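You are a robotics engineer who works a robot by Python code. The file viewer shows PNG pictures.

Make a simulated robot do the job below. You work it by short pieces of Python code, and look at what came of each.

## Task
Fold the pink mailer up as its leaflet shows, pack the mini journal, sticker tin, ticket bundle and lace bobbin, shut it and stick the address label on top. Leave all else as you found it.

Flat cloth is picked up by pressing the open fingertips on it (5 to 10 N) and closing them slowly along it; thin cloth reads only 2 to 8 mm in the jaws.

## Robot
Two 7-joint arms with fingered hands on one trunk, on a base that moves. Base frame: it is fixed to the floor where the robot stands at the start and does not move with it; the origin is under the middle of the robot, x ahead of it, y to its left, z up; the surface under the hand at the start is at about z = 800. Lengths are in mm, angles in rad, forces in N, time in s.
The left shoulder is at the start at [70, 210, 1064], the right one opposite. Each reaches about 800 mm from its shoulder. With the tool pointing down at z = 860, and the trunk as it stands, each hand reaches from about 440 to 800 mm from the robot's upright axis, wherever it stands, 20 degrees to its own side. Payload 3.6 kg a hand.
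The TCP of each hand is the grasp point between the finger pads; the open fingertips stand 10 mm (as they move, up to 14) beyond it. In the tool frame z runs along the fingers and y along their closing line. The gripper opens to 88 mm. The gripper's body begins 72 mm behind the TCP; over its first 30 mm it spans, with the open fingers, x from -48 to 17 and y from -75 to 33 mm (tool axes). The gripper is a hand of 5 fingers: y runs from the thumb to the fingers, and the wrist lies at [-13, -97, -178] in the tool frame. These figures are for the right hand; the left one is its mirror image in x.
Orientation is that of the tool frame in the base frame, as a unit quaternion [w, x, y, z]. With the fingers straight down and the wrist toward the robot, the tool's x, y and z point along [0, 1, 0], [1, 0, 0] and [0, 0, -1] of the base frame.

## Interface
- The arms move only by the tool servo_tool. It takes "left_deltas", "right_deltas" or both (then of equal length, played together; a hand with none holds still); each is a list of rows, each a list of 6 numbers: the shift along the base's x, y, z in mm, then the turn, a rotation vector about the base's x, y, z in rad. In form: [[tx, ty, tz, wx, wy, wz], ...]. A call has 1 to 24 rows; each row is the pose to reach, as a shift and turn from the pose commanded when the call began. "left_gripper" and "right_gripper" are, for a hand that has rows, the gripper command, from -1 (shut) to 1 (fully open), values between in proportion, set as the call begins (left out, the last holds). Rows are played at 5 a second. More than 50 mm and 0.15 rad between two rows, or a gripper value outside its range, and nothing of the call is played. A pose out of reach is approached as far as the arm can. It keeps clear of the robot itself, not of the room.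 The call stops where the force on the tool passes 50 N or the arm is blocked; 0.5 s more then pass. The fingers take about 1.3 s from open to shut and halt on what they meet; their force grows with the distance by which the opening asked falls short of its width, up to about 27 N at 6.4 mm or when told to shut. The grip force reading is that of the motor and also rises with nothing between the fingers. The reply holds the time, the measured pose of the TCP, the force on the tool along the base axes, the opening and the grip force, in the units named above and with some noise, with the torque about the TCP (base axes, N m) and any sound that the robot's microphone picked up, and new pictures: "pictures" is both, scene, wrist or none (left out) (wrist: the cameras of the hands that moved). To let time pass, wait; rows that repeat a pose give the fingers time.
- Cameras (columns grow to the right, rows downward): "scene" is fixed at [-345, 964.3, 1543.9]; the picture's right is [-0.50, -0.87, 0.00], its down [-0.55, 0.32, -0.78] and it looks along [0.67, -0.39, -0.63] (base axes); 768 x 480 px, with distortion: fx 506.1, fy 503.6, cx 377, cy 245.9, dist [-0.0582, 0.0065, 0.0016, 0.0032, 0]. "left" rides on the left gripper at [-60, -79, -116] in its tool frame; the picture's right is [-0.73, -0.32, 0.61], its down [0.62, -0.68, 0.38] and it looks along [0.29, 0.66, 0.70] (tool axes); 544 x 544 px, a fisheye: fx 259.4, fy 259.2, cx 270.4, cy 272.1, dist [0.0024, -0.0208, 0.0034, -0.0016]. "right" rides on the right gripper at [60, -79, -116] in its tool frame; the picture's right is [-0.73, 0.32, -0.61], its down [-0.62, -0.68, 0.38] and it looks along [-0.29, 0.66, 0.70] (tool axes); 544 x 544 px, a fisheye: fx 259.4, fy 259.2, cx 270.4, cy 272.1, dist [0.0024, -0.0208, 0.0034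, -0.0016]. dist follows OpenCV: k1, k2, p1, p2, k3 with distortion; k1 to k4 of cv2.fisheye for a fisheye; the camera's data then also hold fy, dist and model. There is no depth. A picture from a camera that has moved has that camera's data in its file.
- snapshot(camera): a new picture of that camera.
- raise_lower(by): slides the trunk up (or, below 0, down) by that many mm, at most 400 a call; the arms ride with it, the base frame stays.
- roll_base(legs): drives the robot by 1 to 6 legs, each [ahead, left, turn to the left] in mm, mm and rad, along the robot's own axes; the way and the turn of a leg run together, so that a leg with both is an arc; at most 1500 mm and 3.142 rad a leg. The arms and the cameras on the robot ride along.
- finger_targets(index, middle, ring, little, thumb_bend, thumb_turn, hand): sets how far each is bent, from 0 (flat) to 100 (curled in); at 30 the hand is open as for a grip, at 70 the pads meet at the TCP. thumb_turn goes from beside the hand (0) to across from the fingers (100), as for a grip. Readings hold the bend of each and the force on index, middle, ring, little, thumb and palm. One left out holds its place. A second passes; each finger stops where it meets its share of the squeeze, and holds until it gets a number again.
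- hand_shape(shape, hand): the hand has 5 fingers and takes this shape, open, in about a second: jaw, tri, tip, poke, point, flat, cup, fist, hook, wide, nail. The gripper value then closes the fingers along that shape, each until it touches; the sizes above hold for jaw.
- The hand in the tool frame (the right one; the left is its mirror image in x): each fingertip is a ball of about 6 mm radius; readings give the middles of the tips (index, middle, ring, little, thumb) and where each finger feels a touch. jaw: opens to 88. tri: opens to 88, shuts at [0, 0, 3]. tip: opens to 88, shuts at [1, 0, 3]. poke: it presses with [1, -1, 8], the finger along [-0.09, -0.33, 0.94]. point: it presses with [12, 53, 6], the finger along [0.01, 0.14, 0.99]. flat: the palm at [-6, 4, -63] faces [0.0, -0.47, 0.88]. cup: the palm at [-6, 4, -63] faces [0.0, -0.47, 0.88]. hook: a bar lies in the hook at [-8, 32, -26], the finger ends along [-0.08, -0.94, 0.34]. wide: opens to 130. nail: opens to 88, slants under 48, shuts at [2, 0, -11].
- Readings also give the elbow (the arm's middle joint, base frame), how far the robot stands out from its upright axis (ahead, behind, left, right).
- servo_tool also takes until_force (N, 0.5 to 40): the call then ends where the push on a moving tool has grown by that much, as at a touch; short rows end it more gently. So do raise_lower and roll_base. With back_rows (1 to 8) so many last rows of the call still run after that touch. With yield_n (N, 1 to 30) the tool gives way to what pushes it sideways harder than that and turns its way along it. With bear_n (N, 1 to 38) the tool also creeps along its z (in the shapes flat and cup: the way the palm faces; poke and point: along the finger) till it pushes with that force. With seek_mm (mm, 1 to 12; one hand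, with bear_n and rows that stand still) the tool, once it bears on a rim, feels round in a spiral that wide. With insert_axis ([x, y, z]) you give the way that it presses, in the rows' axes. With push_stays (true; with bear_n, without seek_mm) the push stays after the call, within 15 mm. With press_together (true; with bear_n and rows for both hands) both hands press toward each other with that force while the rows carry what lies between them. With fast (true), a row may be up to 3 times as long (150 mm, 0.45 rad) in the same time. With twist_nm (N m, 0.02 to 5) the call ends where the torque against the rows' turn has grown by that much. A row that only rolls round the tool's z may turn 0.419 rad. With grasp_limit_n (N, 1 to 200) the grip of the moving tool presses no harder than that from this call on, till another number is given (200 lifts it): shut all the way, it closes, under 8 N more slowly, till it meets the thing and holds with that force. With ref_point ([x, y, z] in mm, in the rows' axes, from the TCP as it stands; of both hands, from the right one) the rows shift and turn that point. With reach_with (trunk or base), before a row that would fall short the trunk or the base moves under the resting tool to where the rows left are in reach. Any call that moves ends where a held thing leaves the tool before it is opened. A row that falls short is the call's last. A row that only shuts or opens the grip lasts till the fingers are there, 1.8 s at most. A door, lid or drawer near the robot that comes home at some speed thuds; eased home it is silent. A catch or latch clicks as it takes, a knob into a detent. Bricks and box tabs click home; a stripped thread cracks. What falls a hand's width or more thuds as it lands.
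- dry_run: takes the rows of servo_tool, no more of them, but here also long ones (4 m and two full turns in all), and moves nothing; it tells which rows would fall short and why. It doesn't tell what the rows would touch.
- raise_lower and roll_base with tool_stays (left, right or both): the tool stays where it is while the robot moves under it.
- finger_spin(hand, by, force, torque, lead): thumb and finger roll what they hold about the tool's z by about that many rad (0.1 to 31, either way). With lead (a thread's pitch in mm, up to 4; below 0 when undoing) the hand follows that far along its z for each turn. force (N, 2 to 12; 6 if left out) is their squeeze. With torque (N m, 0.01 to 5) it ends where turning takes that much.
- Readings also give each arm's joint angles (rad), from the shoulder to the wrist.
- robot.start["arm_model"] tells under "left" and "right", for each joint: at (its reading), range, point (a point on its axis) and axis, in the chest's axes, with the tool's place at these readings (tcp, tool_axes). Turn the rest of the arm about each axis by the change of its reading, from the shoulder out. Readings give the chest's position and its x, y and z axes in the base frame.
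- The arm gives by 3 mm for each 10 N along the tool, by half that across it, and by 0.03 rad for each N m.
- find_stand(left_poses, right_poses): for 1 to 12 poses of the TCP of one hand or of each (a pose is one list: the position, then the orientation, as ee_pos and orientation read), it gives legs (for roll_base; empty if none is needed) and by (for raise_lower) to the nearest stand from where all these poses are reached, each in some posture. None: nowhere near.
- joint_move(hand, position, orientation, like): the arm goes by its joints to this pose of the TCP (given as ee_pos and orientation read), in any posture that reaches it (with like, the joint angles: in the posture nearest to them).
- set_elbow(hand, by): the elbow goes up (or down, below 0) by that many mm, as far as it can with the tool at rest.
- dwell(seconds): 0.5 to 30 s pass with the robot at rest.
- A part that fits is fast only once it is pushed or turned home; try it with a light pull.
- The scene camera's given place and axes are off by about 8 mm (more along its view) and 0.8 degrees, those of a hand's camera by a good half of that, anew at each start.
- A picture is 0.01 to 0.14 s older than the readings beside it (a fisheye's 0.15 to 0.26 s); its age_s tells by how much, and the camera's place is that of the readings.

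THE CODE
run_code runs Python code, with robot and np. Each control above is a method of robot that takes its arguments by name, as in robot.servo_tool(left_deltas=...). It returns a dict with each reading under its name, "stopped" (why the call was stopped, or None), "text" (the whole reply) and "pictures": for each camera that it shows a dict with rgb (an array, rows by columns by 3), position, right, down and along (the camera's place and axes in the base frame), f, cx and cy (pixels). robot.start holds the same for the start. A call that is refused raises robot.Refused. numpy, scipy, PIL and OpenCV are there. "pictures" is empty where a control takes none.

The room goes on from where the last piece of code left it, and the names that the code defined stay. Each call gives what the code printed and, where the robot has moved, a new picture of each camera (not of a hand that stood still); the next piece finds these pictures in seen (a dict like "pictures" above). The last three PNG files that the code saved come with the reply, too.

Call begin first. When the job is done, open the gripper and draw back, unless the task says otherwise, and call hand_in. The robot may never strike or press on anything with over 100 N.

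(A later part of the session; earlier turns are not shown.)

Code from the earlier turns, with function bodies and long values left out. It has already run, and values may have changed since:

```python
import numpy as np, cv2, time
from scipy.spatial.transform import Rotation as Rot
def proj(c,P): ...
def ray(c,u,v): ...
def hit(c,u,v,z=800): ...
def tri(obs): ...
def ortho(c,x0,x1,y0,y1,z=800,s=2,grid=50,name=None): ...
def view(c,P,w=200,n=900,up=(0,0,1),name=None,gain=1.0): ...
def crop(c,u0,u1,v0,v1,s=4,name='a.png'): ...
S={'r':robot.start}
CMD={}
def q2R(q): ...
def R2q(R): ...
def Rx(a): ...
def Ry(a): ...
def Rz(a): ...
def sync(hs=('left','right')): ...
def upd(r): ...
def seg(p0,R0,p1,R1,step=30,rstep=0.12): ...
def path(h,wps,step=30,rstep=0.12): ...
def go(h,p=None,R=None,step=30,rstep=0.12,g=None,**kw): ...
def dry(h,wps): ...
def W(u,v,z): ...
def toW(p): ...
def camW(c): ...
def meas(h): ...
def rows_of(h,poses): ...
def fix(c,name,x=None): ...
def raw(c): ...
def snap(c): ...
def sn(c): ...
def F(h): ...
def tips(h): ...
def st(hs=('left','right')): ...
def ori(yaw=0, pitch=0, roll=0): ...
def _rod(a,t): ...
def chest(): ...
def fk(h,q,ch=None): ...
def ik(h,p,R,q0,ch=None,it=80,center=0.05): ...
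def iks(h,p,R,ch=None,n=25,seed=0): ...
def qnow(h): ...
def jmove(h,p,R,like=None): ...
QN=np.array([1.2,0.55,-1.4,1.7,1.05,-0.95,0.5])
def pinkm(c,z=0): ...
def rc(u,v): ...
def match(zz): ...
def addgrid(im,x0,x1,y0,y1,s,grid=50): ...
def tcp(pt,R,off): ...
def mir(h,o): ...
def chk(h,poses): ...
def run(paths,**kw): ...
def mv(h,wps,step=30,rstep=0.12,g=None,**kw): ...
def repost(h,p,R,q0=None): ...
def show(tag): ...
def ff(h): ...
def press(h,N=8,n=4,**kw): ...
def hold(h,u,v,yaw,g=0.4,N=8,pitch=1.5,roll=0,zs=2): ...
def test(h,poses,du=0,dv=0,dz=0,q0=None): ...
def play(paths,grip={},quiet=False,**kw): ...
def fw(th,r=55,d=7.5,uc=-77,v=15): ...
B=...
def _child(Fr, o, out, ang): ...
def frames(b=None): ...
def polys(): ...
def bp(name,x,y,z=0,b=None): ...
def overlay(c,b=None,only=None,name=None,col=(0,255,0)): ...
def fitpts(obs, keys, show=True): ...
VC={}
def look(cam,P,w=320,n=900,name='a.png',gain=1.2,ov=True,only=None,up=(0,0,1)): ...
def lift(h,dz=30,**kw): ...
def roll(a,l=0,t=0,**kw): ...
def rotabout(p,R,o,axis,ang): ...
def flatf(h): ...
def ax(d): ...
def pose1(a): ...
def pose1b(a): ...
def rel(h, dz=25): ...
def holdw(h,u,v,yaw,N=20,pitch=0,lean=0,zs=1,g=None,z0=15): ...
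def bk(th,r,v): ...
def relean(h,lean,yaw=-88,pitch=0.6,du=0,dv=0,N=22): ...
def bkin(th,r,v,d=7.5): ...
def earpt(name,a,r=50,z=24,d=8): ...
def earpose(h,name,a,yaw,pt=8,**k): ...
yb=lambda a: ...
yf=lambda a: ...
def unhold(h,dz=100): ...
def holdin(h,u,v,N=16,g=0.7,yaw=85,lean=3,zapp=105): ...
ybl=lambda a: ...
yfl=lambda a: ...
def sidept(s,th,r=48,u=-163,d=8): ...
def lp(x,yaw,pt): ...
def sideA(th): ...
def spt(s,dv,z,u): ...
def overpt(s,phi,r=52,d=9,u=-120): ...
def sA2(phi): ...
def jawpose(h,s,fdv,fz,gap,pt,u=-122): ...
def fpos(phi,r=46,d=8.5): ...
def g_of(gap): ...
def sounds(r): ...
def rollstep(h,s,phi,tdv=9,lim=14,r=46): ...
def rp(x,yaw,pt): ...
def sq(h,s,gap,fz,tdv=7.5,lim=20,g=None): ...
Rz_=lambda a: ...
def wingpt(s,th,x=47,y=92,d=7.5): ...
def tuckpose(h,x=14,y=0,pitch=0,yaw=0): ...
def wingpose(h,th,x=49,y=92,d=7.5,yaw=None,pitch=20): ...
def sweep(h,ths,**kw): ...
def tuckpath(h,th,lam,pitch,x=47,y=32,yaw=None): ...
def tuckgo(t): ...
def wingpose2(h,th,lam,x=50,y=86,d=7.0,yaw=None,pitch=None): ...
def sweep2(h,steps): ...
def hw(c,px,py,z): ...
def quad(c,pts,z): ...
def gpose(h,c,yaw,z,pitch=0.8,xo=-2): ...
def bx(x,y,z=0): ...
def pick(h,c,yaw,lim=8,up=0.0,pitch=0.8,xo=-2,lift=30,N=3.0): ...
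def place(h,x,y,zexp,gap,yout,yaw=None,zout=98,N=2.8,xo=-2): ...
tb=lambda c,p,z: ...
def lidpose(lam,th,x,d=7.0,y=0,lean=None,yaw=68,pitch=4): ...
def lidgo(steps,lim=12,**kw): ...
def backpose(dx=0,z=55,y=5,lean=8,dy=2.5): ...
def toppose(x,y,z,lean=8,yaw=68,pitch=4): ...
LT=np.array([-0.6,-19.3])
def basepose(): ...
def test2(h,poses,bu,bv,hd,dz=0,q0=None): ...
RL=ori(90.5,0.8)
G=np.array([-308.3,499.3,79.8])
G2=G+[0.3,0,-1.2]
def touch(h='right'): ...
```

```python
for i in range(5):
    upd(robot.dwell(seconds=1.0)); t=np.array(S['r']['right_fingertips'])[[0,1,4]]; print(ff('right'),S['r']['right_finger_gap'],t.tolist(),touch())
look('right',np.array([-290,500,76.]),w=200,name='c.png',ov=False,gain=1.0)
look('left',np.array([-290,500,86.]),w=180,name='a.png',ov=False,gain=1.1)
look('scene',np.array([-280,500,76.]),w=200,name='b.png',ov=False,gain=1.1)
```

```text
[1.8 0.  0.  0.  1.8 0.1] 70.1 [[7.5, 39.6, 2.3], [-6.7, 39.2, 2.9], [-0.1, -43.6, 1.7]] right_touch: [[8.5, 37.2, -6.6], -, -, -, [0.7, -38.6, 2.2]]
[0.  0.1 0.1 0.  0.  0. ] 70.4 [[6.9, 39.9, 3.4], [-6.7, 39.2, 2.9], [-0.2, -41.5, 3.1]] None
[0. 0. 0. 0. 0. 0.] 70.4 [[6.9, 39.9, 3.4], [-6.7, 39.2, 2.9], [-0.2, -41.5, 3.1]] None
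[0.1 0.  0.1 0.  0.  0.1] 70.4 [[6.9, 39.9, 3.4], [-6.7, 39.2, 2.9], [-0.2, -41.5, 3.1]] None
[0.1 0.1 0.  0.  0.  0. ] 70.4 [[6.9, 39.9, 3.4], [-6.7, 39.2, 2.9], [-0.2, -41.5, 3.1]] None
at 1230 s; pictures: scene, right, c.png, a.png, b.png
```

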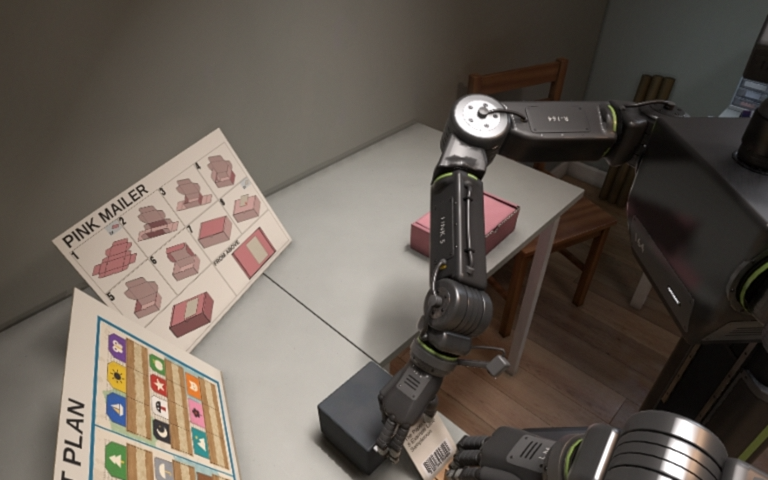

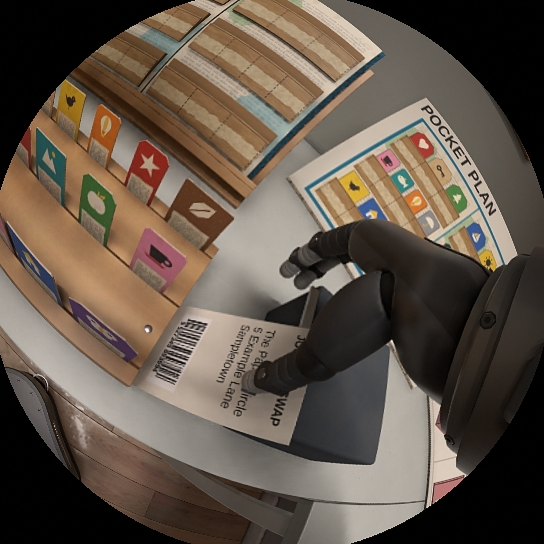

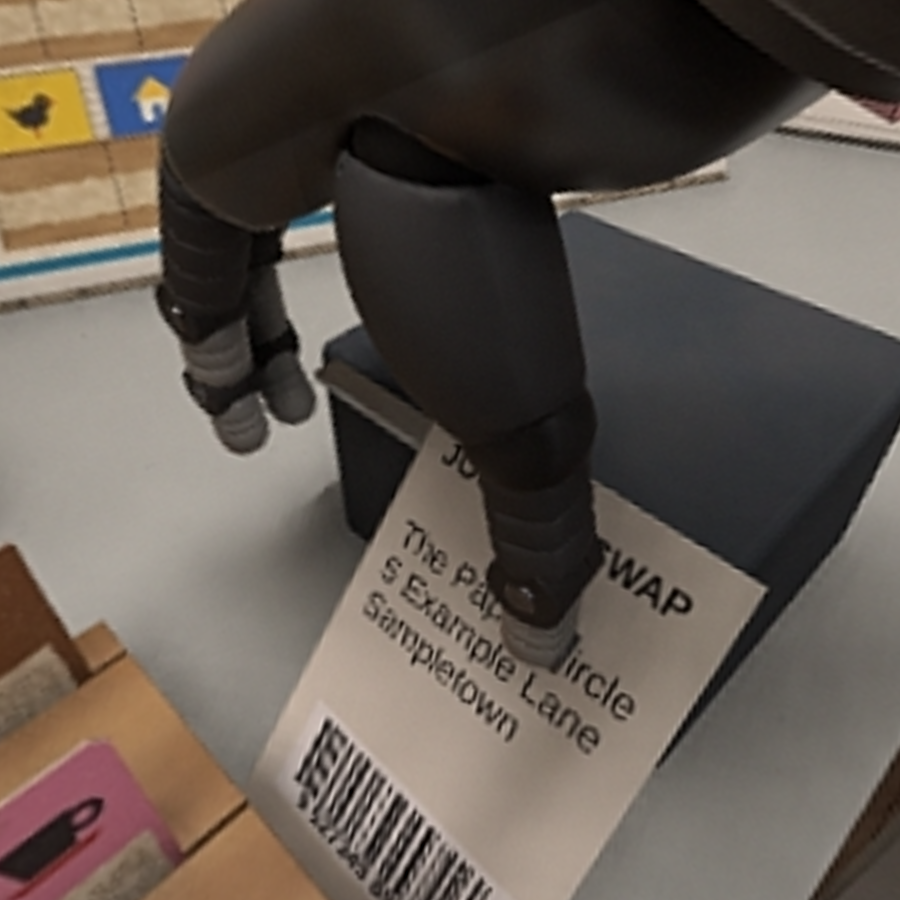

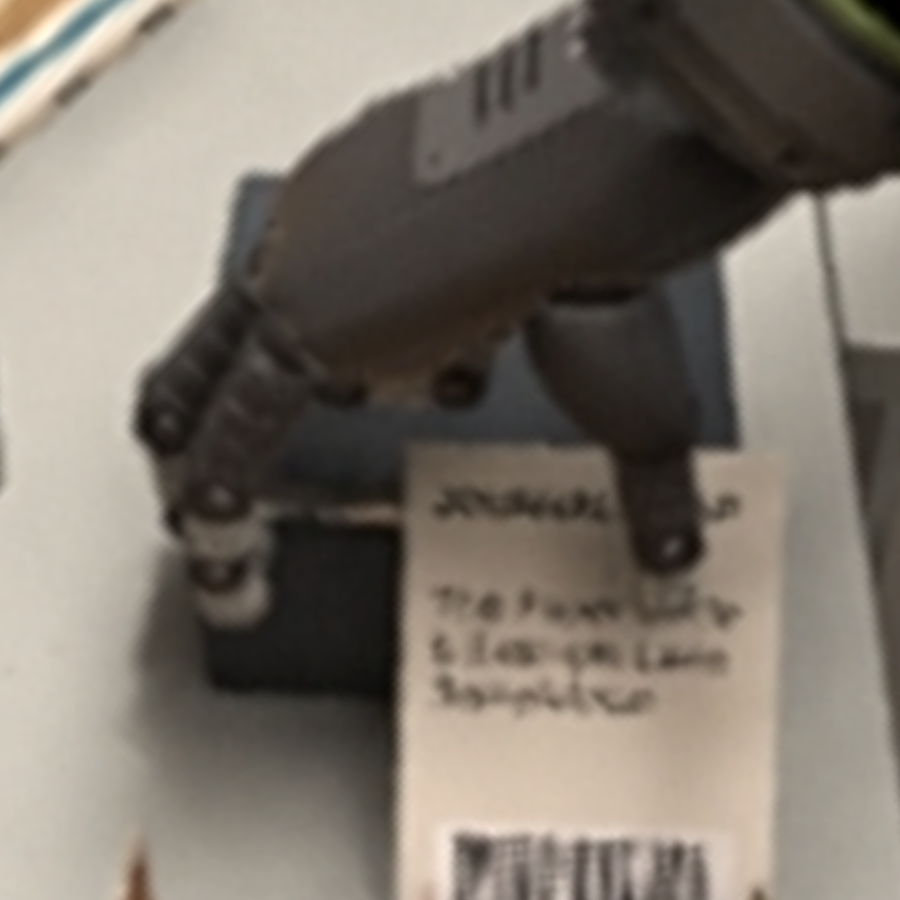

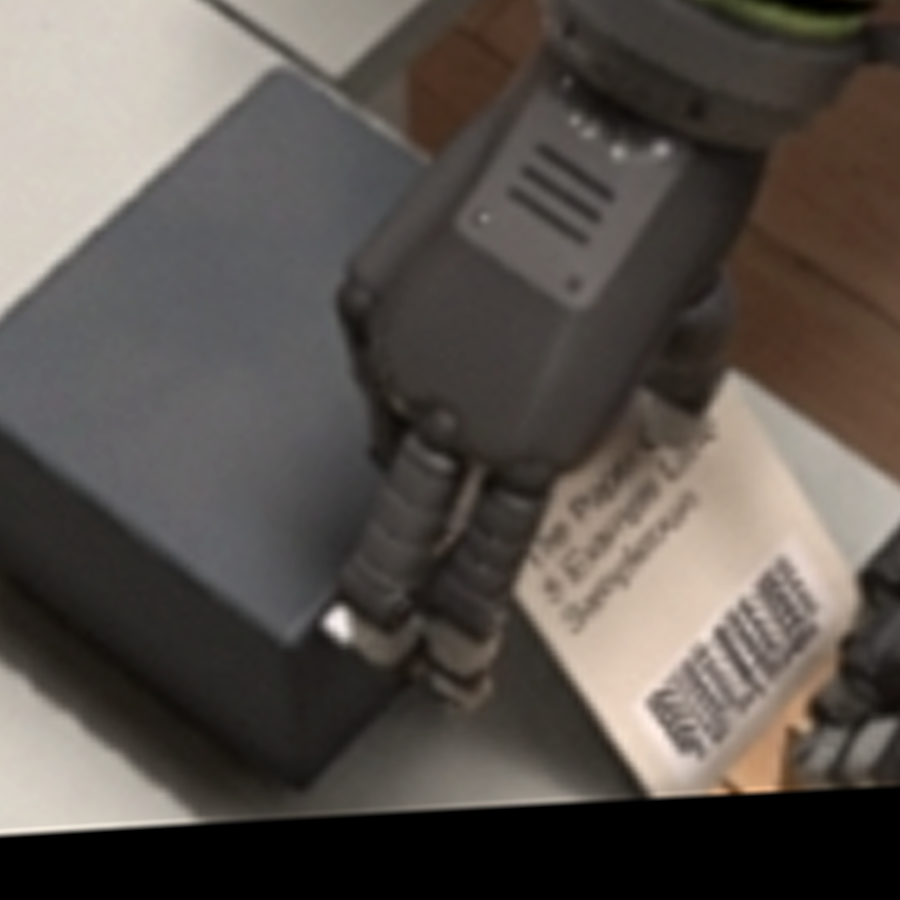

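```python
p,R=CMD['right']
mv('right',[(p+[-5,0,25],R),(p+[-5,-10,70],R)],step=12)
look('right',np.array([-320,465,45.]),w=220,name='c.png',ov=False,gain=1.1)
look('left',np.array([-320,465,45.]),w=220,name='a.png',ov=False,gain=1.1)
look('scene',np.array([-320,465,45.]),w=220,name='b.png',ov=False,gain=1.1)
for h in ['left','right']:
    print(h,[ (j['range']) for j in robot.start['arm_model'][h]['joints']] if 'joints' in robot.start['arm_model'][h] else robot.start['arm_model'][h])
```

```text
STOP: stopped in row 2 (right hand): the held thing left the tool; the commanded pose is now the measured one
left {'at': [0.93689, 1.89421, -0.46094, 2.0738, 1.77535, -1.29119, 0.35395], 'range': [[-1.15192, 2.96706], [-0.40143, 2.56563], [-2.56563, 2.56563], [0.03491, 2.51327], [-2.86234, 2.86234], [-1.41372, 1.41372], [-3.00197, 3.00197]], 'point': [[68.0, 140.5, 0.5], [68.0, 208.4, 0.6], [44.4, 295.6, 18.1], [14.6, 503.3, 72.5], [102.8, 498.3, 114.2], [278.1, 432.2, 178.3], [311.3, 432.3, 134.5]], 'axis': [[0.0, -1.0, -0.0018], [0.5907, -0.0014, 0.8069], [0.2564, -0.9478, -0.1894], [0.4224, 0.2861, -0.8601], [-0.8853, 0.3338, -0.3238], [-0.2762, -0.9376, -0.2114], [-0.6039, -0.0018, 0.797]], 'slides': [False, False, False, False, False, False, False], 'tcp': [375.5, 420.0, 0.7], 'tool_axes': [[0.0, 1.0, 0.0022], [1.0, 0.0, 0.0027], [0.0027, 0.0022, -1.0]]}
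right {'at': [2.13785, 0.13718, -1.73852, 1.76488, -1.68302, 1.41058, -1.49767], 'range': [[-1.15192, 2.96706], [-0.40143, 2.56563], [-2.56563, 2.56563], [0.03491, 2.51327], [-2.86234, 2.86234], [-1.41372, 1.41372], [-3.00197, 3.00197]], 'point': [[68.0, -144.2, 0.0], [68.0, -212.2, -0.1], [144.8, -224.8, 49.0], [329.9, -226.0, 161.6], [358.5, -132.6, 160.8], [366.1, 62.5, 127.6], [399.3, 62.6, 83.7]], 'axis': [[0.0, -1.0, -0.0018], [0.5387, 0.0015, -0.8425], [0.8346, -0.1376, 0.5334], [-0.5119, 0.1638, 0.8433], [0.0386, 0.985, -0.1679], [-0.7954, -0.0714, -0.6019], [0.6033, 0.0024, -0.7975]], 'slides': [False, False, False, False, False, False, False], 'tcp': [463.3, 75.6, -50.0], 'tool_axes': [[-0.0002, 1.0, 0.0028], [1.0, 0.0002, 0.0018], [0.0018, 0.0028, -1.0]]}
at 1230 s; pictures: scene, c.png, a.png, b.png
```

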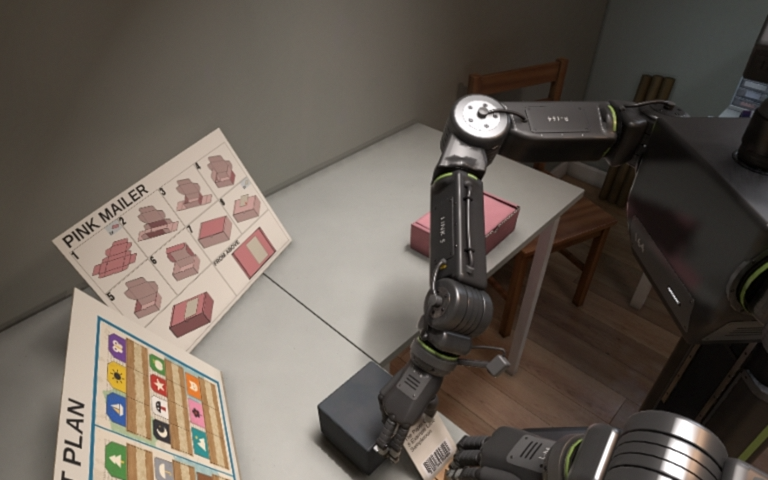

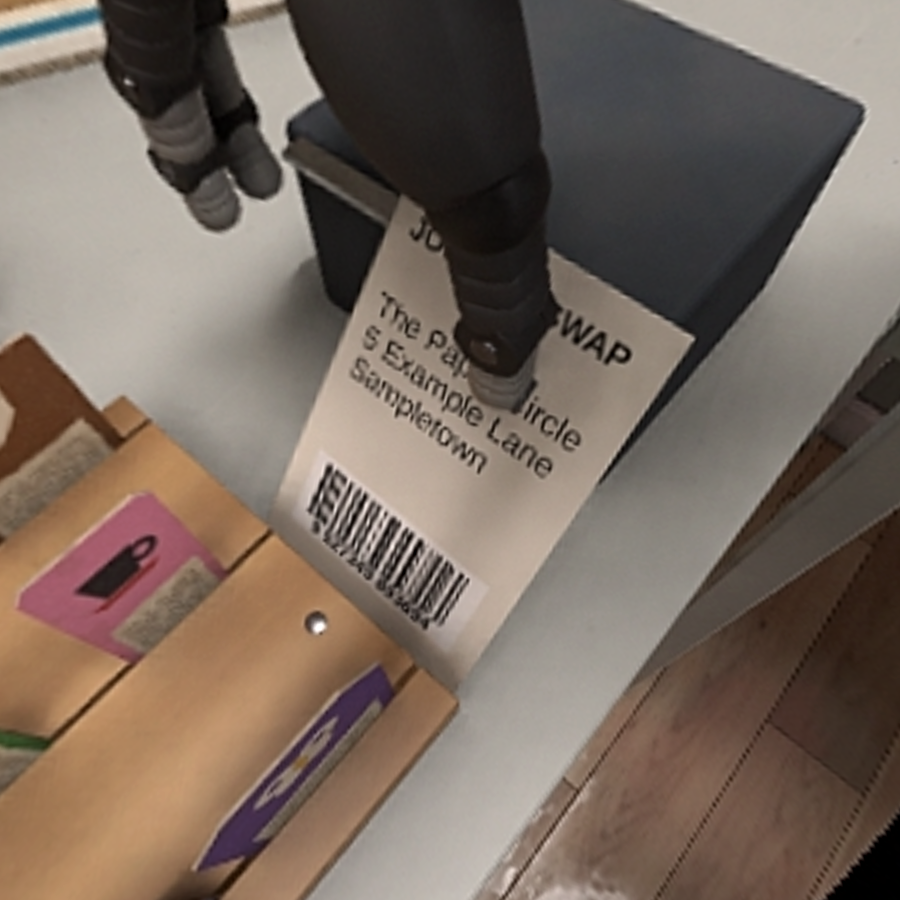

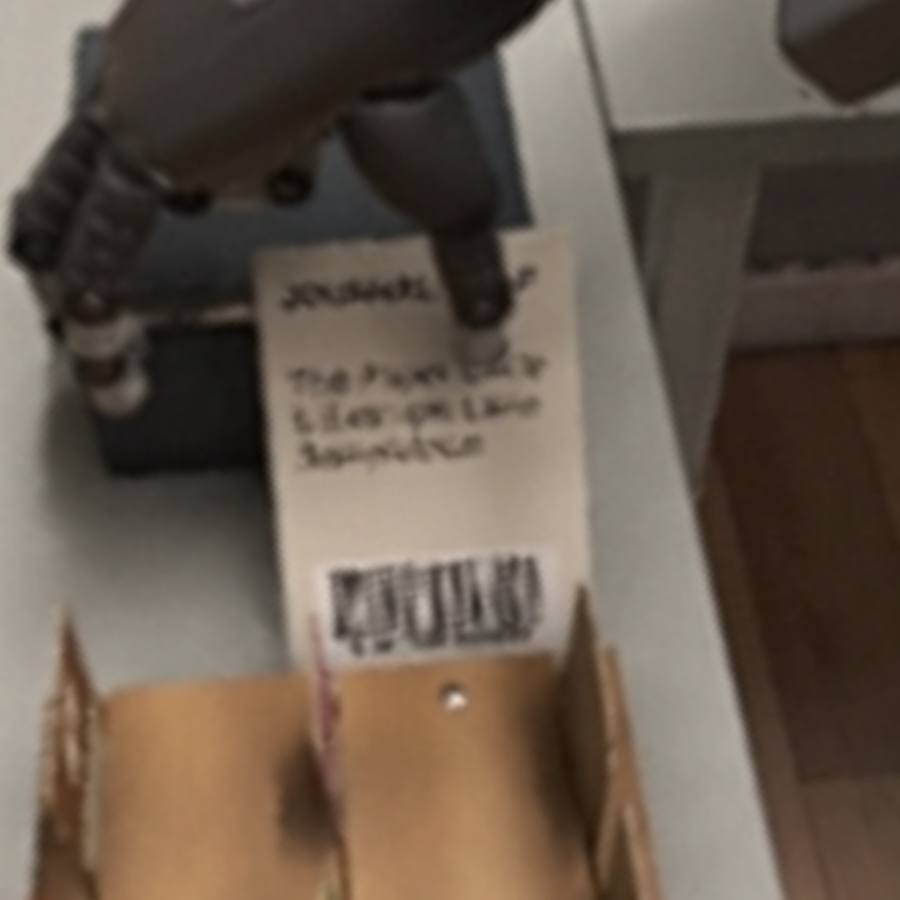

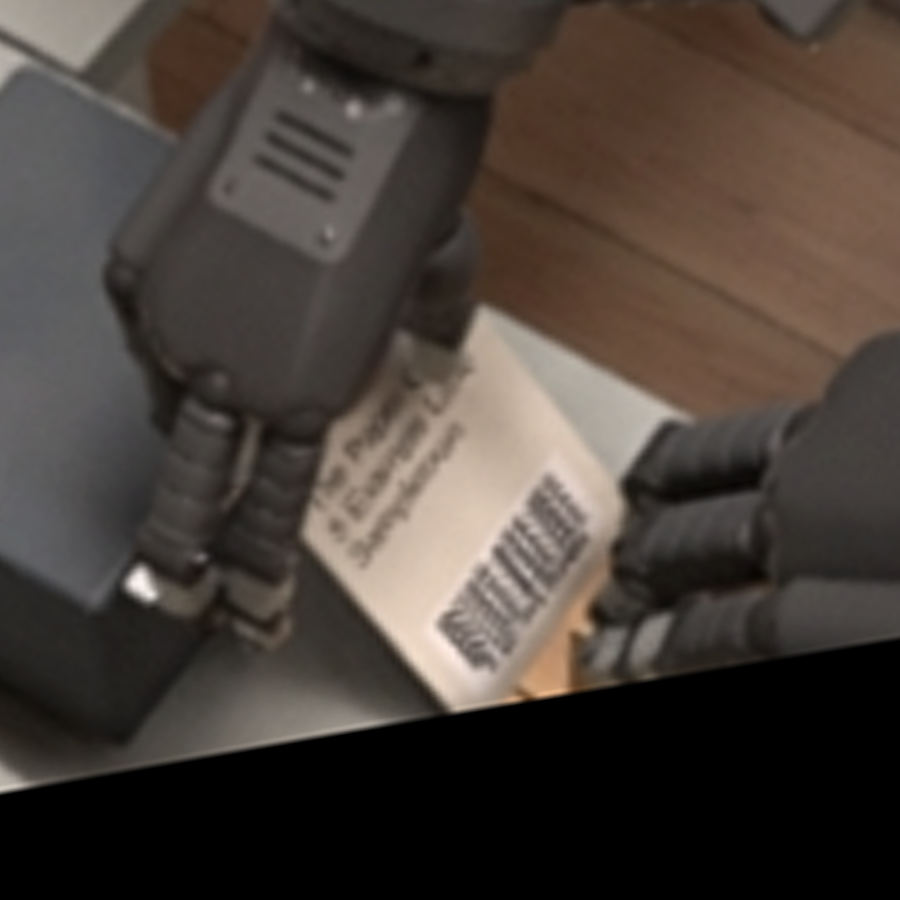

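```python
sync(); p,R=CMD['right']
mv('right',[(p+[-5,0,25],R),(p+[-5,-10,70],R),(np.array([-290,400,150.]),R)],step=15,g=0.6)
look('right',np.array([-320,465,45.]),w=220,name='c.png',ov=False,gain=1.1)
look('left',np.array([-320,465,45.]),w=220,name='a.png',ov=False,gain=1.1)
look('scene',np.array([-320,465,45.]),w=220,name='b.png',ov=False,gain=1.1)
```

```text
at 1233 s; pictures: scene, right, c.png, a.png, b.png
```

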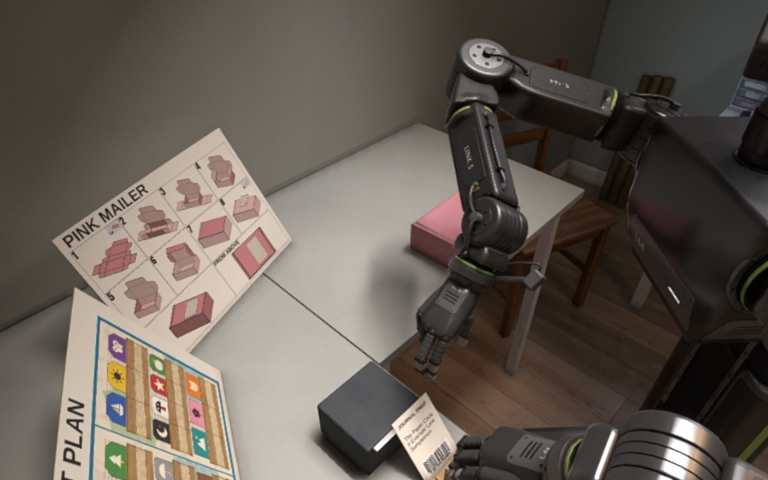

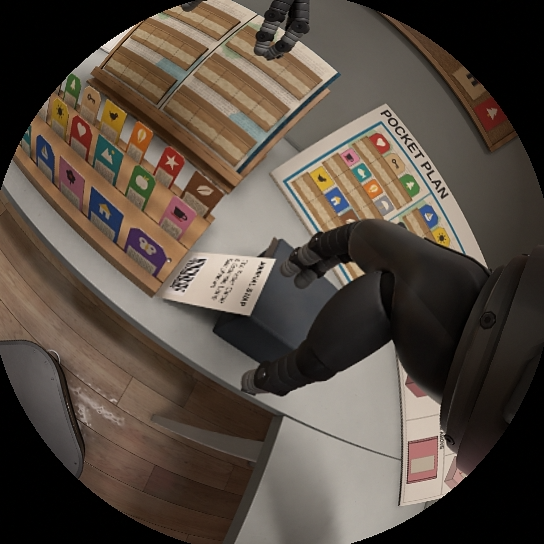

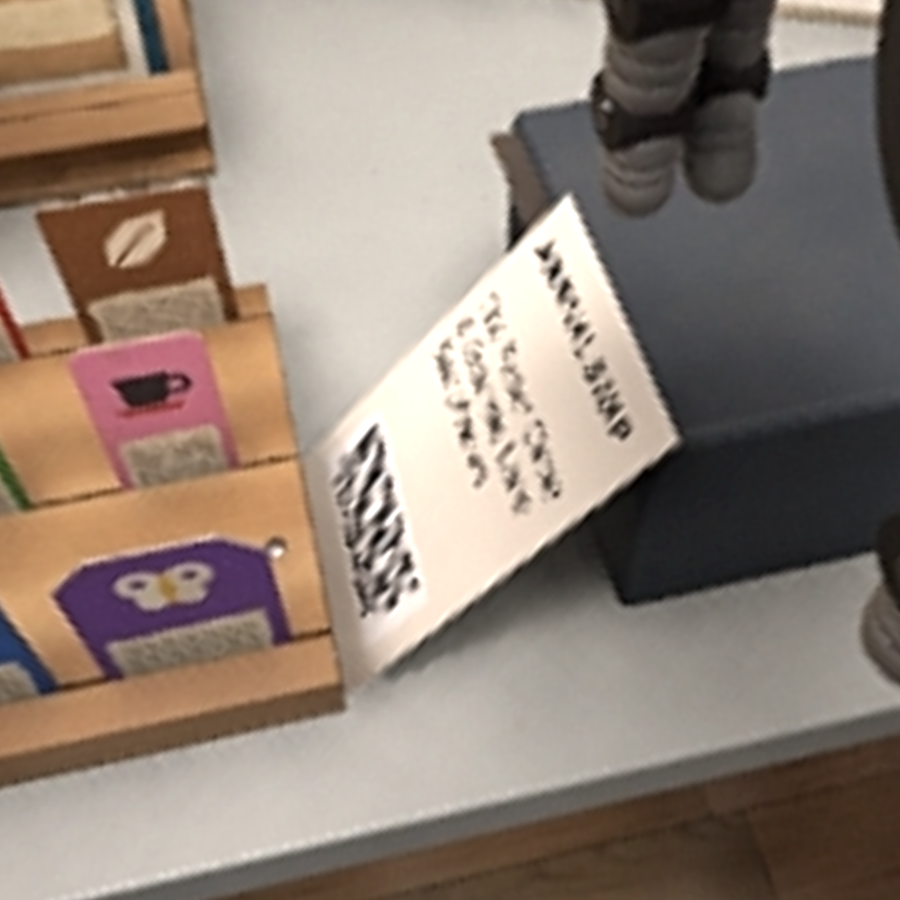

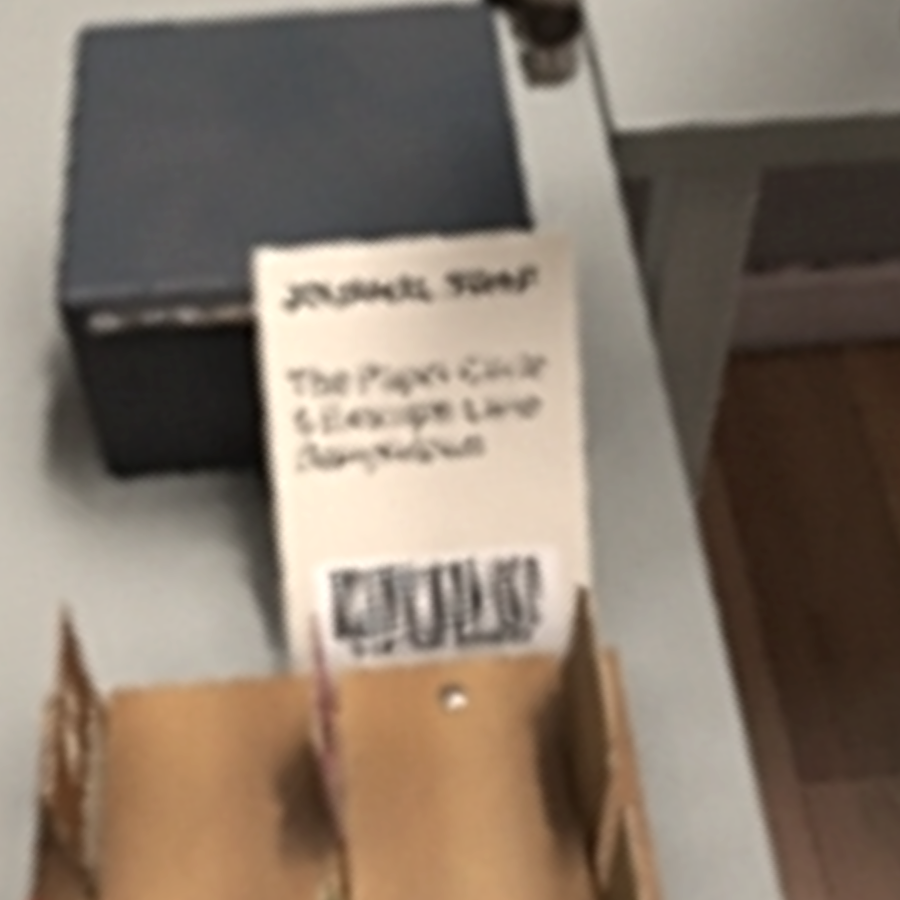

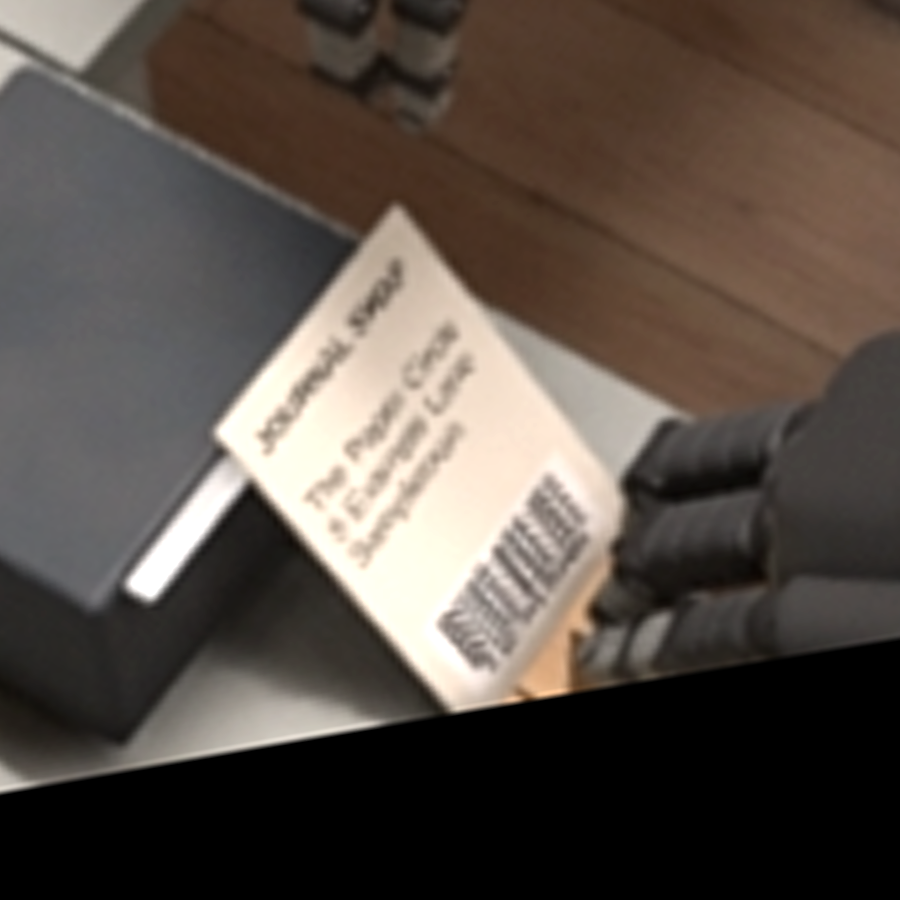

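```python
a,b,c=VC['a'],VC['b'],VC['c']
TLc=tri([(a,253,248),(b,215,433),(c,569,195)]); TRc=tri([(a,573,231),(b,395,205),(c,679,440)])
print(TLc,TRc)
print(tri([(a,253,248),(c,569,195)]),tri([(a,573,231),(c,679,440)]))
print('BR',hw(c,352,695,0),hw(c,352,695,-4),'rack',hw(c,343,709,0),'disp',hw(c,622,603,0),hw(c,622,603,-4), 'edge',hw(c,600,770,0),hw(c,600,770,-4))
print('barcode',tri([(a,539,557),(b,557,473),(c,420,587)]),tri([(a,331,571),(b,438,620),(c,376,422)]))
import inspect
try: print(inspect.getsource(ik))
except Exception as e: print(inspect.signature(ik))
print(QN)
```

```text
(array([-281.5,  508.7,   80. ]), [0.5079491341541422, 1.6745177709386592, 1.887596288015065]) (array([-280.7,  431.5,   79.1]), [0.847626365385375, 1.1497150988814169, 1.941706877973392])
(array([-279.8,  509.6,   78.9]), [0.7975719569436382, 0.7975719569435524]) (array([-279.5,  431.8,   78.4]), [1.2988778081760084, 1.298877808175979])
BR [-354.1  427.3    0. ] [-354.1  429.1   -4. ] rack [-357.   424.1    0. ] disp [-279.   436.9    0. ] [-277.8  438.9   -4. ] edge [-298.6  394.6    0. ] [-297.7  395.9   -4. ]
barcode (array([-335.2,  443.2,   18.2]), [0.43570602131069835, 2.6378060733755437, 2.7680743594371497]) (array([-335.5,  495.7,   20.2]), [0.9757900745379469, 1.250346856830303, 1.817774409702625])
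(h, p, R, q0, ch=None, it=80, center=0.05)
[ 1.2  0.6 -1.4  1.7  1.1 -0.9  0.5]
at 1233 s; pictures: none, as the robot has not moved
```

```python
L0=np.array([-359.5,430.5,0.]); le=np.array([0.695,0,0.719]); le/=np.linalg.norm(le); ln=np.array([-le[2],0,le[0]])
def labpose(s,inn,psi,sgn=1,back=0):
    y=sgn*ln; z=np.cos(np.radians(psi))*np.array([0,1.,0])-np.sin(np.radians(psi))*le
    R=np.column_stack([np.cross(y,z),y,z]); P=L0+s*le+[0,inn,0]
    return (tcp(P,R,[0,0,3+back]),R)
HP=[((0,-17,3),6),((0,-26,-17),8),((3,-36,-45),13),((3,-42,-80),18),((7,17,3),6),((-7,17,3),6),((8,27,-8),7),((-7,27,-8),7),((9,36,-28),8),((-7,36,-28),8),((10,20,-72),11),((-22,18,-45),8),((-38,14,-52),8),((-40,20,-80),10),((-40,-30,-100),12),((0,-60,-105),20),((-13,-97,-178),48),((60,-79,-116),28)]
OB={'disp':((-286,440,0),(-180,558,76)),'bar':((-295,450,68),(-286,549,76)),'side':((-1200,396,-25),(446,1000,0)),'sideapron':((-1200,420,-90),(446,1000,0)),'rack':((-700,425,0),(-358,566,20)),'cards':((-700,435,0),(-368,566,75)),'main':((-145,-401,-25),(446,400,0)),'mainapron':((-120,-380,-90),(446,400,0)),'box':((-118,-114,0),(38,114,72))}
def clear(P,r,skip=()):
    best=(1e9,None)
    for k,(lo,hi) in OB.items():
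        if k in skip: continue
        d=np.linalg.norm(np.maximum(0,np.maximum(np.array(lo)-P,P-np.array(hi))))-r
        if d<best[0]: best=(round(float(d)),k)
    return best
def handclear(p,R,h='right',skip=()):
    return sorted([(clear(p+R@np.array(mir(h,list(o)),float),r,skip),i) for i,(o,r) in enumerate(HP)])[:3]
for sgn in [1,-1]:
    for s in [55,65,75]:
        for psi in [0,15,30]:
            print(sgn,s,psi,handclear(*labpose(s,11,psi,sgn)))
def chest_at(bu,bv,hd,dz):
    (b0,h0)=basepose(); ch=chest(); Rr=Rz(hd-h0)
    return (Rr@(ch[0]-np.array([b0[0],b0[1],0]))+np.array([bu,bv,dz]),Rr@ch[1])
q0=S['r']['right_joint angles']
for sgn in [1,-1]:
  for (bu,bv,hd) in [(-545,42,45),(-560,-80,45),(-600,-120,45),(-560,-60,60)]:
    for dz in [0,-150]:
        q,e,mg,pts=ik('right',*labpose(65,11,15,sgn),q0,chest_at(bu,bv,hd,dz),it=120)
        print(sgn,bu,bv,hd,dz,q.round(2).tolist(),round(e),round(mg,2),pts[3].round(),clear(pts[3],60),clear((pts[3]+pts[5])/2,45))
```

```text
1 55 0 [((0, 'side'), 2), ((13, 'side'), 1), ((15, 'cards'), 6)]
1 55 15 [((8, 'side'), 2), ((14, 'disp'), 1), ((17, 'disp'), 0)]
1 55 30 [((10, 'main'), 16), ((11, 'disp'), 1), ((17, 'disp'), 0)]
1 65 0 [((7, 'side'), 2), ((10, 'disp'), 0), ((13, 'disp'), 1)]
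1 65 15 [((10, 'disp'), 0), ((11, 'disp'), 1), ((14, 'main'), 16)]
1 65 30 [((8, 'disp'), 1), ((10, 'disp'), 0), ((12, 'main'), 16)]
1 75 0 [((3, 'disp'), 0), ((11, 'disp'), 1), ((14, 'side'), 2)]
1 75 15 [((3, 'disp'), 0), ((10, 'disp'), 1), ((11, 'main'), 16)]
1 75 30 [((3, 'disp'), 0), ((8, 'disp'), 1), ((15, 'bar'), 5)]
-1 55 0 [((1, 'side'), 9), ((2, 'side'), 12), ((3, 'side'), 11)]
-1 55 15 [((4, 'disp'), 6), ((7, 'side'), 9), ((11, 'sideapron'), 7)]
-1 55 30 [((1, 'disp'), 6), ((13, 'disp'), 4), ((13, 'disp'), 7)]
-1 65 0 [((3, 'disp'), 6), ((5, 'disp'), 4), ((6, 'side'), 12)]
-1 65 15 [((0, 'disp'), 6), ((5, 'disp'), 4), ((9, 'disp'), 7)]
-1 65 30 [((-3, 'disp'), 6), ((6, 'disp'), 4), ((8, 'disp'), 7)]
-1 75 0 [((-2, 'disp'), 4), ((2, 'disp'), 6), ((5, 'disp'), 7)]
-1 75 15 [((-2, 'disp'), 4), ((0, 'disp'), 6), ((5, 'disp'), 7)]
-1 75 30 [((-3, 'disp'), 6), ((-1, 'disp'), 4), ((5, 'disp'), 7)]
1 -545 42 45 0 [1.06, 0.36, -1.99, 1.42, -2.18, -0.9, 2.45] 0 0.52 [-109.   59.  202.] (70, 'box') (30, 'box')
1 -545 42 45 -150 [0.49, 0.37, -0.85, 1.86, -0.95, 0.46, 0.91] 0 0.65 [-175.  -14.  -44.] (-25, 'main') (-1, 'main')
1 -560 -80 45 0 [0.78, -0.07, -1.17, 0.66, -0.14, 0.95, 0.03] 0 0.33 [-239.    9.  149.] (83, 'box') (62, 'box')
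1 -560 -80 45 -150 [0.81, 0.11, -1.0, 1.29, -0.53, 0.54, 0.55] 0 0.51 [-190.  -22.    8.] (-14, 'main') (9, 'main')
1 -600 -120 45 0 [0.81, -0.26, -0.56, 0.33, -0.77, 1.16, 0.15] 32 0.14 [-308.    7.  174.] (155, 'box') (106, 'box')
1 -600 -120 45 -150 [1.0, 0.02, -1.11, 0.92, -0.24, 0.72, 0.37] 0 0.42 [-229.  -20.   52.] (38, 'main') (35, 'main')
1 -560 -60 60 0 [1.05, 0.44, -1.89, 1.22, -2.13, -0.93, 2.52] 0 0.48 [-129.   54.  205.] (73, 'box') (35, 'box')
1 -560 -60 60 -150 [1.31, 0.64, -1.82, 1.68, -1.92, -0.64, 2.41] 0 0.59 [-77.  31. 134.] (2, 'box') (-2, 'box')
-1 -545 42 45 0 [-0.06, -0.12, -0.74, 1.92, -0.39, -1.02, 2.42] 0 0.28 [-384.  -16.   55.] (186, 'main') (202, 'main')
-1 -545 42 45 -150 [0.03, -0.4, -0.71, 2.17, -0.44, -1.41, 2.12] 16 0.0 [-423.   59.  -66.] (221, 'main') (193, 'side')
-1 -560 -80 45 0 [0.38, -0.24, -0.82, 1.39, -0.33, -0.96, 2.67] 0 0.16 [-339.  -25.   93.] (155, 'main') (190, 'main')
-1 -560 -80 45 -150 [0.62, -0.27, -0.83, 1.64, -0.15, -1.39, 2.64] 0 0.03 [-303.   22.  -16.] (98, 'main') (151, 'main')
-1 -600 -120 45 0 [0.57, -0.26, -0.8, 1.15, -0.22, -0.85, 2.7] 0 0.14 [-349.  -29.  123.] (177, 'box') (199, 'box')
-1 -600 -120 45 -150 [0.83, -0.21, -0.87, 1.42, 0.02, -1.26, 2.72] 0 0.16 [-301.    2.   21.] (97, 'main') (157, 'main')
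-1 -560 -60 60 0 [0.15, -0.14, -0.53, 1.74, -0.4, -1.03, 2.54] 0 0.26 [-357.  -19.   63.] (161, 'main') (191, 'main')
-1 -560 -60 60 -150 [0.31, -0.34, -0.46, 1.98, -0.4, -1.41, 2.28] 14 0.0 [-386.   47.  -56.] (183, 'main') (187, 'main')
at 1233 s; pictures: none, as the robot has not moved
```

```python
SP,INN,PSI=66,11,10
pg,Rg=labpose(SP,INN,PSI)
Rlab0=np.column_stack([le,[0,1,0],ln]); Clab0=L0+57*le+[0,38,0]
REL_R=Rg.T@Rlab0; REL_p=Rg.T@(Clab0-pg)   # label in tool frame
def Rx_(d): return Rot.from_euler('x',d,degrees=True).as_matrix()
def layp(tau,dz=0,dx=0,dy=0,dyaw=0,zl=69.0):
    Rl=Rz(B['yaw']+dyaw)@Ry(-2)@Rx_(-tau)
    E=bx(LT[0]+dx,LT[1]+38+dy,zl+dz); C=E-38*Rl[:,1]
    R=Rl@REL_R.T; return (C-R@REL_p,R)
print(Ry(-2)@[1,0,0],Rx_(-28)@[0,1,0])
for tau in [20,25,30]: print(tau,layp(tau)[0],handclear(*layp(tau)))
qa=[0.78,-0.07,-1.17,0.66,-0.14,0.95,0.03]
for (bu,bv,hd) in [(-545,-80,0),(-450,-150,0),(-420,-200,10),(-450,-200,20),(-480,-150,20),(-480,-200,30)]:
    for dz in [0,-80]:
        for qq in [qa,[1.4,0.8,-1.9,1.8,0.5,-0.8,0.5]]:
            q,e,mg,pts=ik('right',*layp(28),qq,chest_at(bu,bv,hd,dz),it=120)
            print(bu,bv,hd,dz,q.round(2).tolist(),round(e),round(mg,2),pts[3].round(),pts[5].round())
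```

```text
[1. 0. 0.] [ 0.   0.9 -0.5]
20 [-29.5 -45.2  92.6] [((-11, 'box'), 2), ((-6, 'box'), 1), ((-2, 'box'), 0)]
25 [-29.9 -42.9  98. ] [((0, 'box'), 2), ((2, 'box'), 1), ((3, 'box'), 0)]
30 [-30.2 -40.2 103.3] [((9, 'box'), 0), ((9, 'box'), 1), ((10, 'box'), 2)]
-545 -80 0 0 [1.03, 0.33, -1.42, 0.88, -0.1, 1.27, 1.2] 0 0.14 [-217. -363.  207.] [  24. -237.   98.]
-545 -80 0 0 [1.04, 0.33, -1.44, 0.88, -0.08, 1.27, 1.19] 0 0.14 [-217. -363.  208.] [  24. -237.   98.]
-545 -80 0 -80 [1.13, 0.45, -1.38, 1.14, -0.1, 1.12, 1.35] 0 0.29 [-213. -398.  158.] [  24. -237.   98.]
-545 -80 0 -80 [1.15, 0.45, -1.43, 1.14, -0.05, 1.12, 1.32] 0 0.29 [-211. -399.  164.] [  24. -237.   98.]
-450 -150 0 0 [0.89, 0.41, -1.4, 1.39, -0.18, 0.86, 1.18] 0 0.55 [-151. -458.  177.] [  24. -237.   98.]
-450 -150 0 0 [0.97, 0.42, -1.52, 1.39, -0.03, 0.86, 1.08] 0 0.56 [-140. -460.  193.] [  24. -237.   98.]
-450 -150 0 -80 [1.04, 0.49, -1.41, 1.59, -0.13, 0.73, 1.3] 0 0.69 [-134. -480.  137.] [  24. -237.   98.]
-450 -150 0 -80 [1.16, 0.5, -1.57, 1.59, 0.1, 0.72, 1.13] 0 0.69 [-122. -482.  163.] [  24. -237.   98.]
-420 -200 10 0 [0.8, 0.55, -1.36, 1.61, -0.12, 0.64, 1.07] 0 0.78 [ -94. -496.  169.] [  24. -237.   98.]
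-420 -200 10 0 [0.91, 0.56, -1.52, 1.61, 0.12, 0.64, 0.89] 0 0.78 [ -76. -496.  191.] [  24. -237.   98.]
-420 -200 10 -80 [0.97, 0.63, -1.39, 1.81, -0.04, 0.49, 1.17] 0 0.71 [ -70. -512.  132.] [  24. -237.   98.]
-420 -200 10 -80 [1.12, 0.64, -1.59, 1.81, 0.3, 0.51, 0.9] 0 0.71 [ -54. -512.  163.] [  24. -237.   98.]
-450 -200 20 0 [0.73, 0.74, -1.25, 1.66, -0.02, 0.65, 1.0] 0 0.76 [ -90. -494.  181.] [  24. -237.   98.]
-450 -200 20 0 [0.85, 0.76, -1.43, 1.66, 0.18, 0.66, 0.84] 0 0.75 [ -75. -493.  201.] [  24. -237.   98.]
-450 -200 20 -80 [0.89, 0.84, -1.28, 1.85, 0.04, 0.51, 1.1] 0 0.66 [ -72. -510.  142.] [  24. -237.   98.]
-450 -200 20 -80 [1.06, 0.86, -1.5, 1.85, 0.32, 0.54, 0.88] 0 0.66 [ -57. -509.  170.] [  24. -237.   98.]
-480 -150 20 0 [0.72, 0.84, -1.22, 1.6, -0.02, 0.8, 1.04] 0 0.61 [-125. -470.  195.] [  24. -237.   98.]
-480 -150 20 0 [0.84, 0.86, -1.39, 1.6, 0.14, 0.81, 0.92] 0 0.61 [-112. -469.  214.] [  24. -237.   98.]
-480 -150 20 -80 [0.87, 0.95, -1.24, 1.8, 0.02, 0.68, 1.16] 0 0.72 [-113. -490.  155.] [  24. -237.   98.]
-480 -150 20 -80 [1.04, 0.97, -1.45, 1.8, 0.22, 0.69, 1.0] 0 0.72 [-101. -489.  180.] [  24. -237.   98.]
-480 -200 30 0 [0.61, 0.94, -1.13, 1.69, 0.09, 0.7, 0.91] 0 0.72 [ -90. -487.  199.] [  24. -237.   98.]
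-480 -200 30 0 [0.74, 0.97, -1.31, 1.69, 0.26, 0.71, 0.78] 0 0.7 [ -77. -485.  217.] [  24. -237.   98.]
-480 -200 30 -80 [0.76, 1.06, -1.14, 1.88, 0.15, 0.57, 1.02] 0 0.63 [ -77. -505.  159.] [  24. -237.   98.]
-480 -200 30 -80 [0.96, 1.09, -1.39, 1.88, 0.37, 0.59, 0.83] 0 0.63 [ -64. -503.  185.] [  24. -237.   98.]
at 1233 s; pictures: none, as the robot has not moved
```

```python
mv('right',[(np.array([-290,400,230.]),RL)],step=25,g=g_of(24))
roll(-97,-76,0)
st()
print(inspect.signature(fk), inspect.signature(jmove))
ppre=pg-130*Rg[:,2]; ppre[2]=220
q1,e,mg,pts=ik('right',ppre,Rg,qa,it=120); print(ppre,q1.round(2).tolist(),e,mg,pts[3])
q0=np.array(S['r']['right_joint angles'])
for t in np.linspace(0,1,7):
    o=fk('right',q0+(q1-q0)*t,chest()); p,R=o[0],o[1]
    print(round(t,2),p.round(),handclear(p,R)[0],np.round(o[2][3]))
```

```text
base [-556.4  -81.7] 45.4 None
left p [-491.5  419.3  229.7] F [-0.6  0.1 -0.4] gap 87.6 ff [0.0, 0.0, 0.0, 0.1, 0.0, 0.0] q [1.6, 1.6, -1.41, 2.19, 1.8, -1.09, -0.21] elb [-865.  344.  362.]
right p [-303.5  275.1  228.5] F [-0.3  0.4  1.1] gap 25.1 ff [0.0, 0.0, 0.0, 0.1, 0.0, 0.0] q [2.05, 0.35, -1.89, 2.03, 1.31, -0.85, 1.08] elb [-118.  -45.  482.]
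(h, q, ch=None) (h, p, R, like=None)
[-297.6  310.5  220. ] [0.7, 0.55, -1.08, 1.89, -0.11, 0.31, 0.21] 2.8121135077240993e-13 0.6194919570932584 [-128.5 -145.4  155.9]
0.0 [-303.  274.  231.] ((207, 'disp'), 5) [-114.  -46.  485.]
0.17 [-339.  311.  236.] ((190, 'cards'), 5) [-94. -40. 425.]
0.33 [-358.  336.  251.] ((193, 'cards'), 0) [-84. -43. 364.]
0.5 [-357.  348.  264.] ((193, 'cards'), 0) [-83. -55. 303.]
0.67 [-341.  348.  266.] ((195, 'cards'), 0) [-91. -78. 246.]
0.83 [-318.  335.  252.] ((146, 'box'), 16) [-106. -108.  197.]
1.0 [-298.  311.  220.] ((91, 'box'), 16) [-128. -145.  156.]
at 1237 s; pictures: scene, right, left
```

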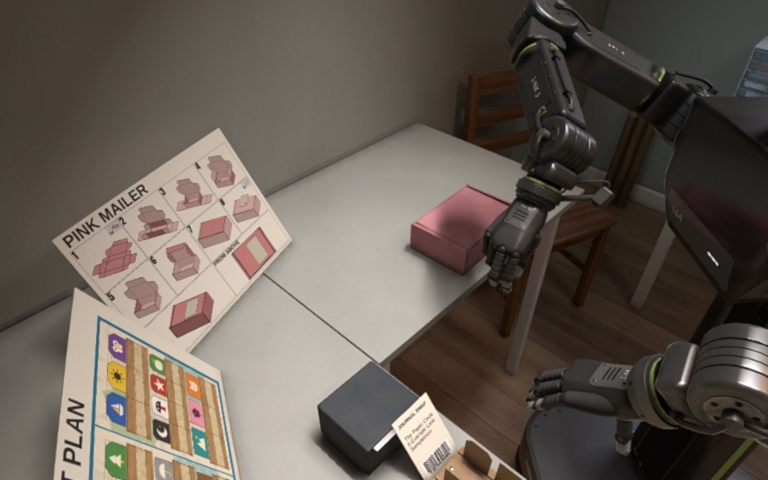

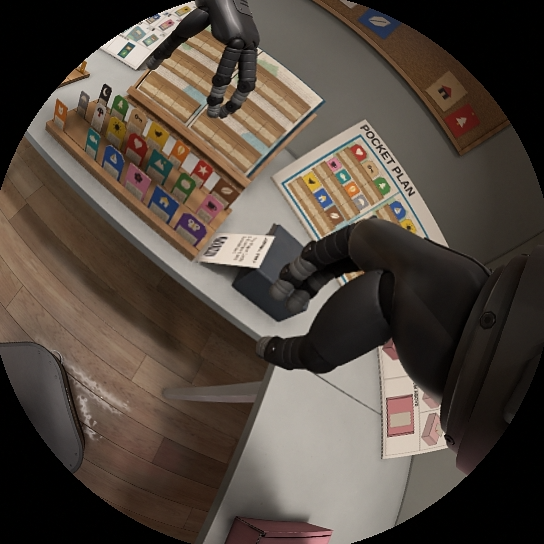

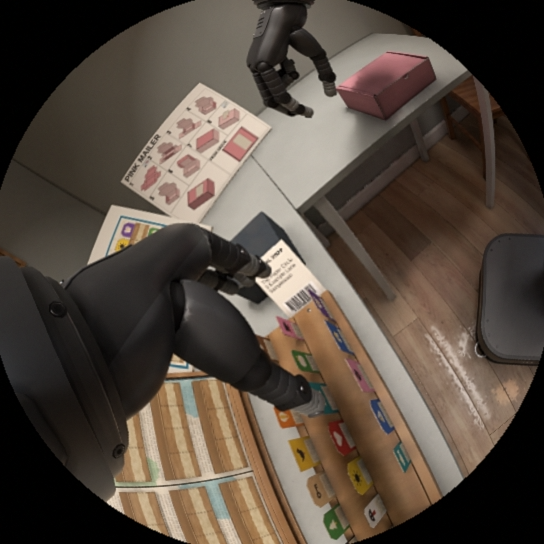

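```python
pA=pg-55*Rg[:,2]+[0,0,130]
q1,e,mg,pts=ik('right',pA,Rg,[0.95,0.3,-1.45,1.4,0.2,0.55,0.0],it=120,center=0.0); print(pA,q1.round(2).tolist(),e,mg,pts[3],pts[5],clear(pts[3],60),clear((pts[3]+pts[5])/2,45))
q=q1
for P_ in [pg-55*Rg[:,2]+[0,0,60],pg-55*Rg[:,2],pg]:
    q,e,mg,pts=ik('right',P_,Rg,q,it=120,center=0.0); print(P_,q.round(2).tolist(),round(e),round(mg,2),pts[3],pts[5],clear(pts[3],60),clear((pts[3]+pts[5])/2,45),handclear(P_,Rg))
r=jmove('right',pA,Rg,q1)
st('right')
```

```text
[-306.6  384.4  184.7] [0.86, 0.36, -1.28, 1.54, 0.24, 0.44, -0.13] 2.6163504207722684e-13 0.7569370763964589 [-139.6  -72.6  170. ] [-206.9  211.5  148.5] (40, 'box') (58, 'box')
[-306.6  384.4  114.7] [0.78, 0.29, -1.3, 1.34, 0.21, 0.61, -0.19] 0 0.7 [-163.2  -69.8  146.8] [-206.9  211.5   78.5] (27, 'box') (33, 'box') [((52, 'main'), 16), ((54, 'disp'), 0), ((68, 'disp'), 1)]
[-306.6  384.4   54.7] [0.72, 0.21, -1.33, 1.1, 0.18, 0.79, -0.23] 0 0.61 [-188.8  -57.9  131.7] [-206.9  211.5   18.5] (33, 'box') (35, 'box') [((16, 'main'), 16), ((37, 'side'), 0), ((40, 'side'), 1)]
[-313.3  438.5   47.8] [0.8, -0.04, -1.34, 0.68, 0.17, 0.94, -0.18] 0 0.36 [-231.7    8.2  149.8] [-213.5  265.6   11.6] (78, 'box') (62, 'box') [((9, 'disp'), 0), ((11, 'disp'), 1), ((13, 'side'), 2)]
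Traceback (most recent call last):
  File "code205", line 7, in <module>
    r=jmove('right',pA,Rg,q1)
Refused: it found no way there; nothing moved
at 1237 s; pictures: scene
```

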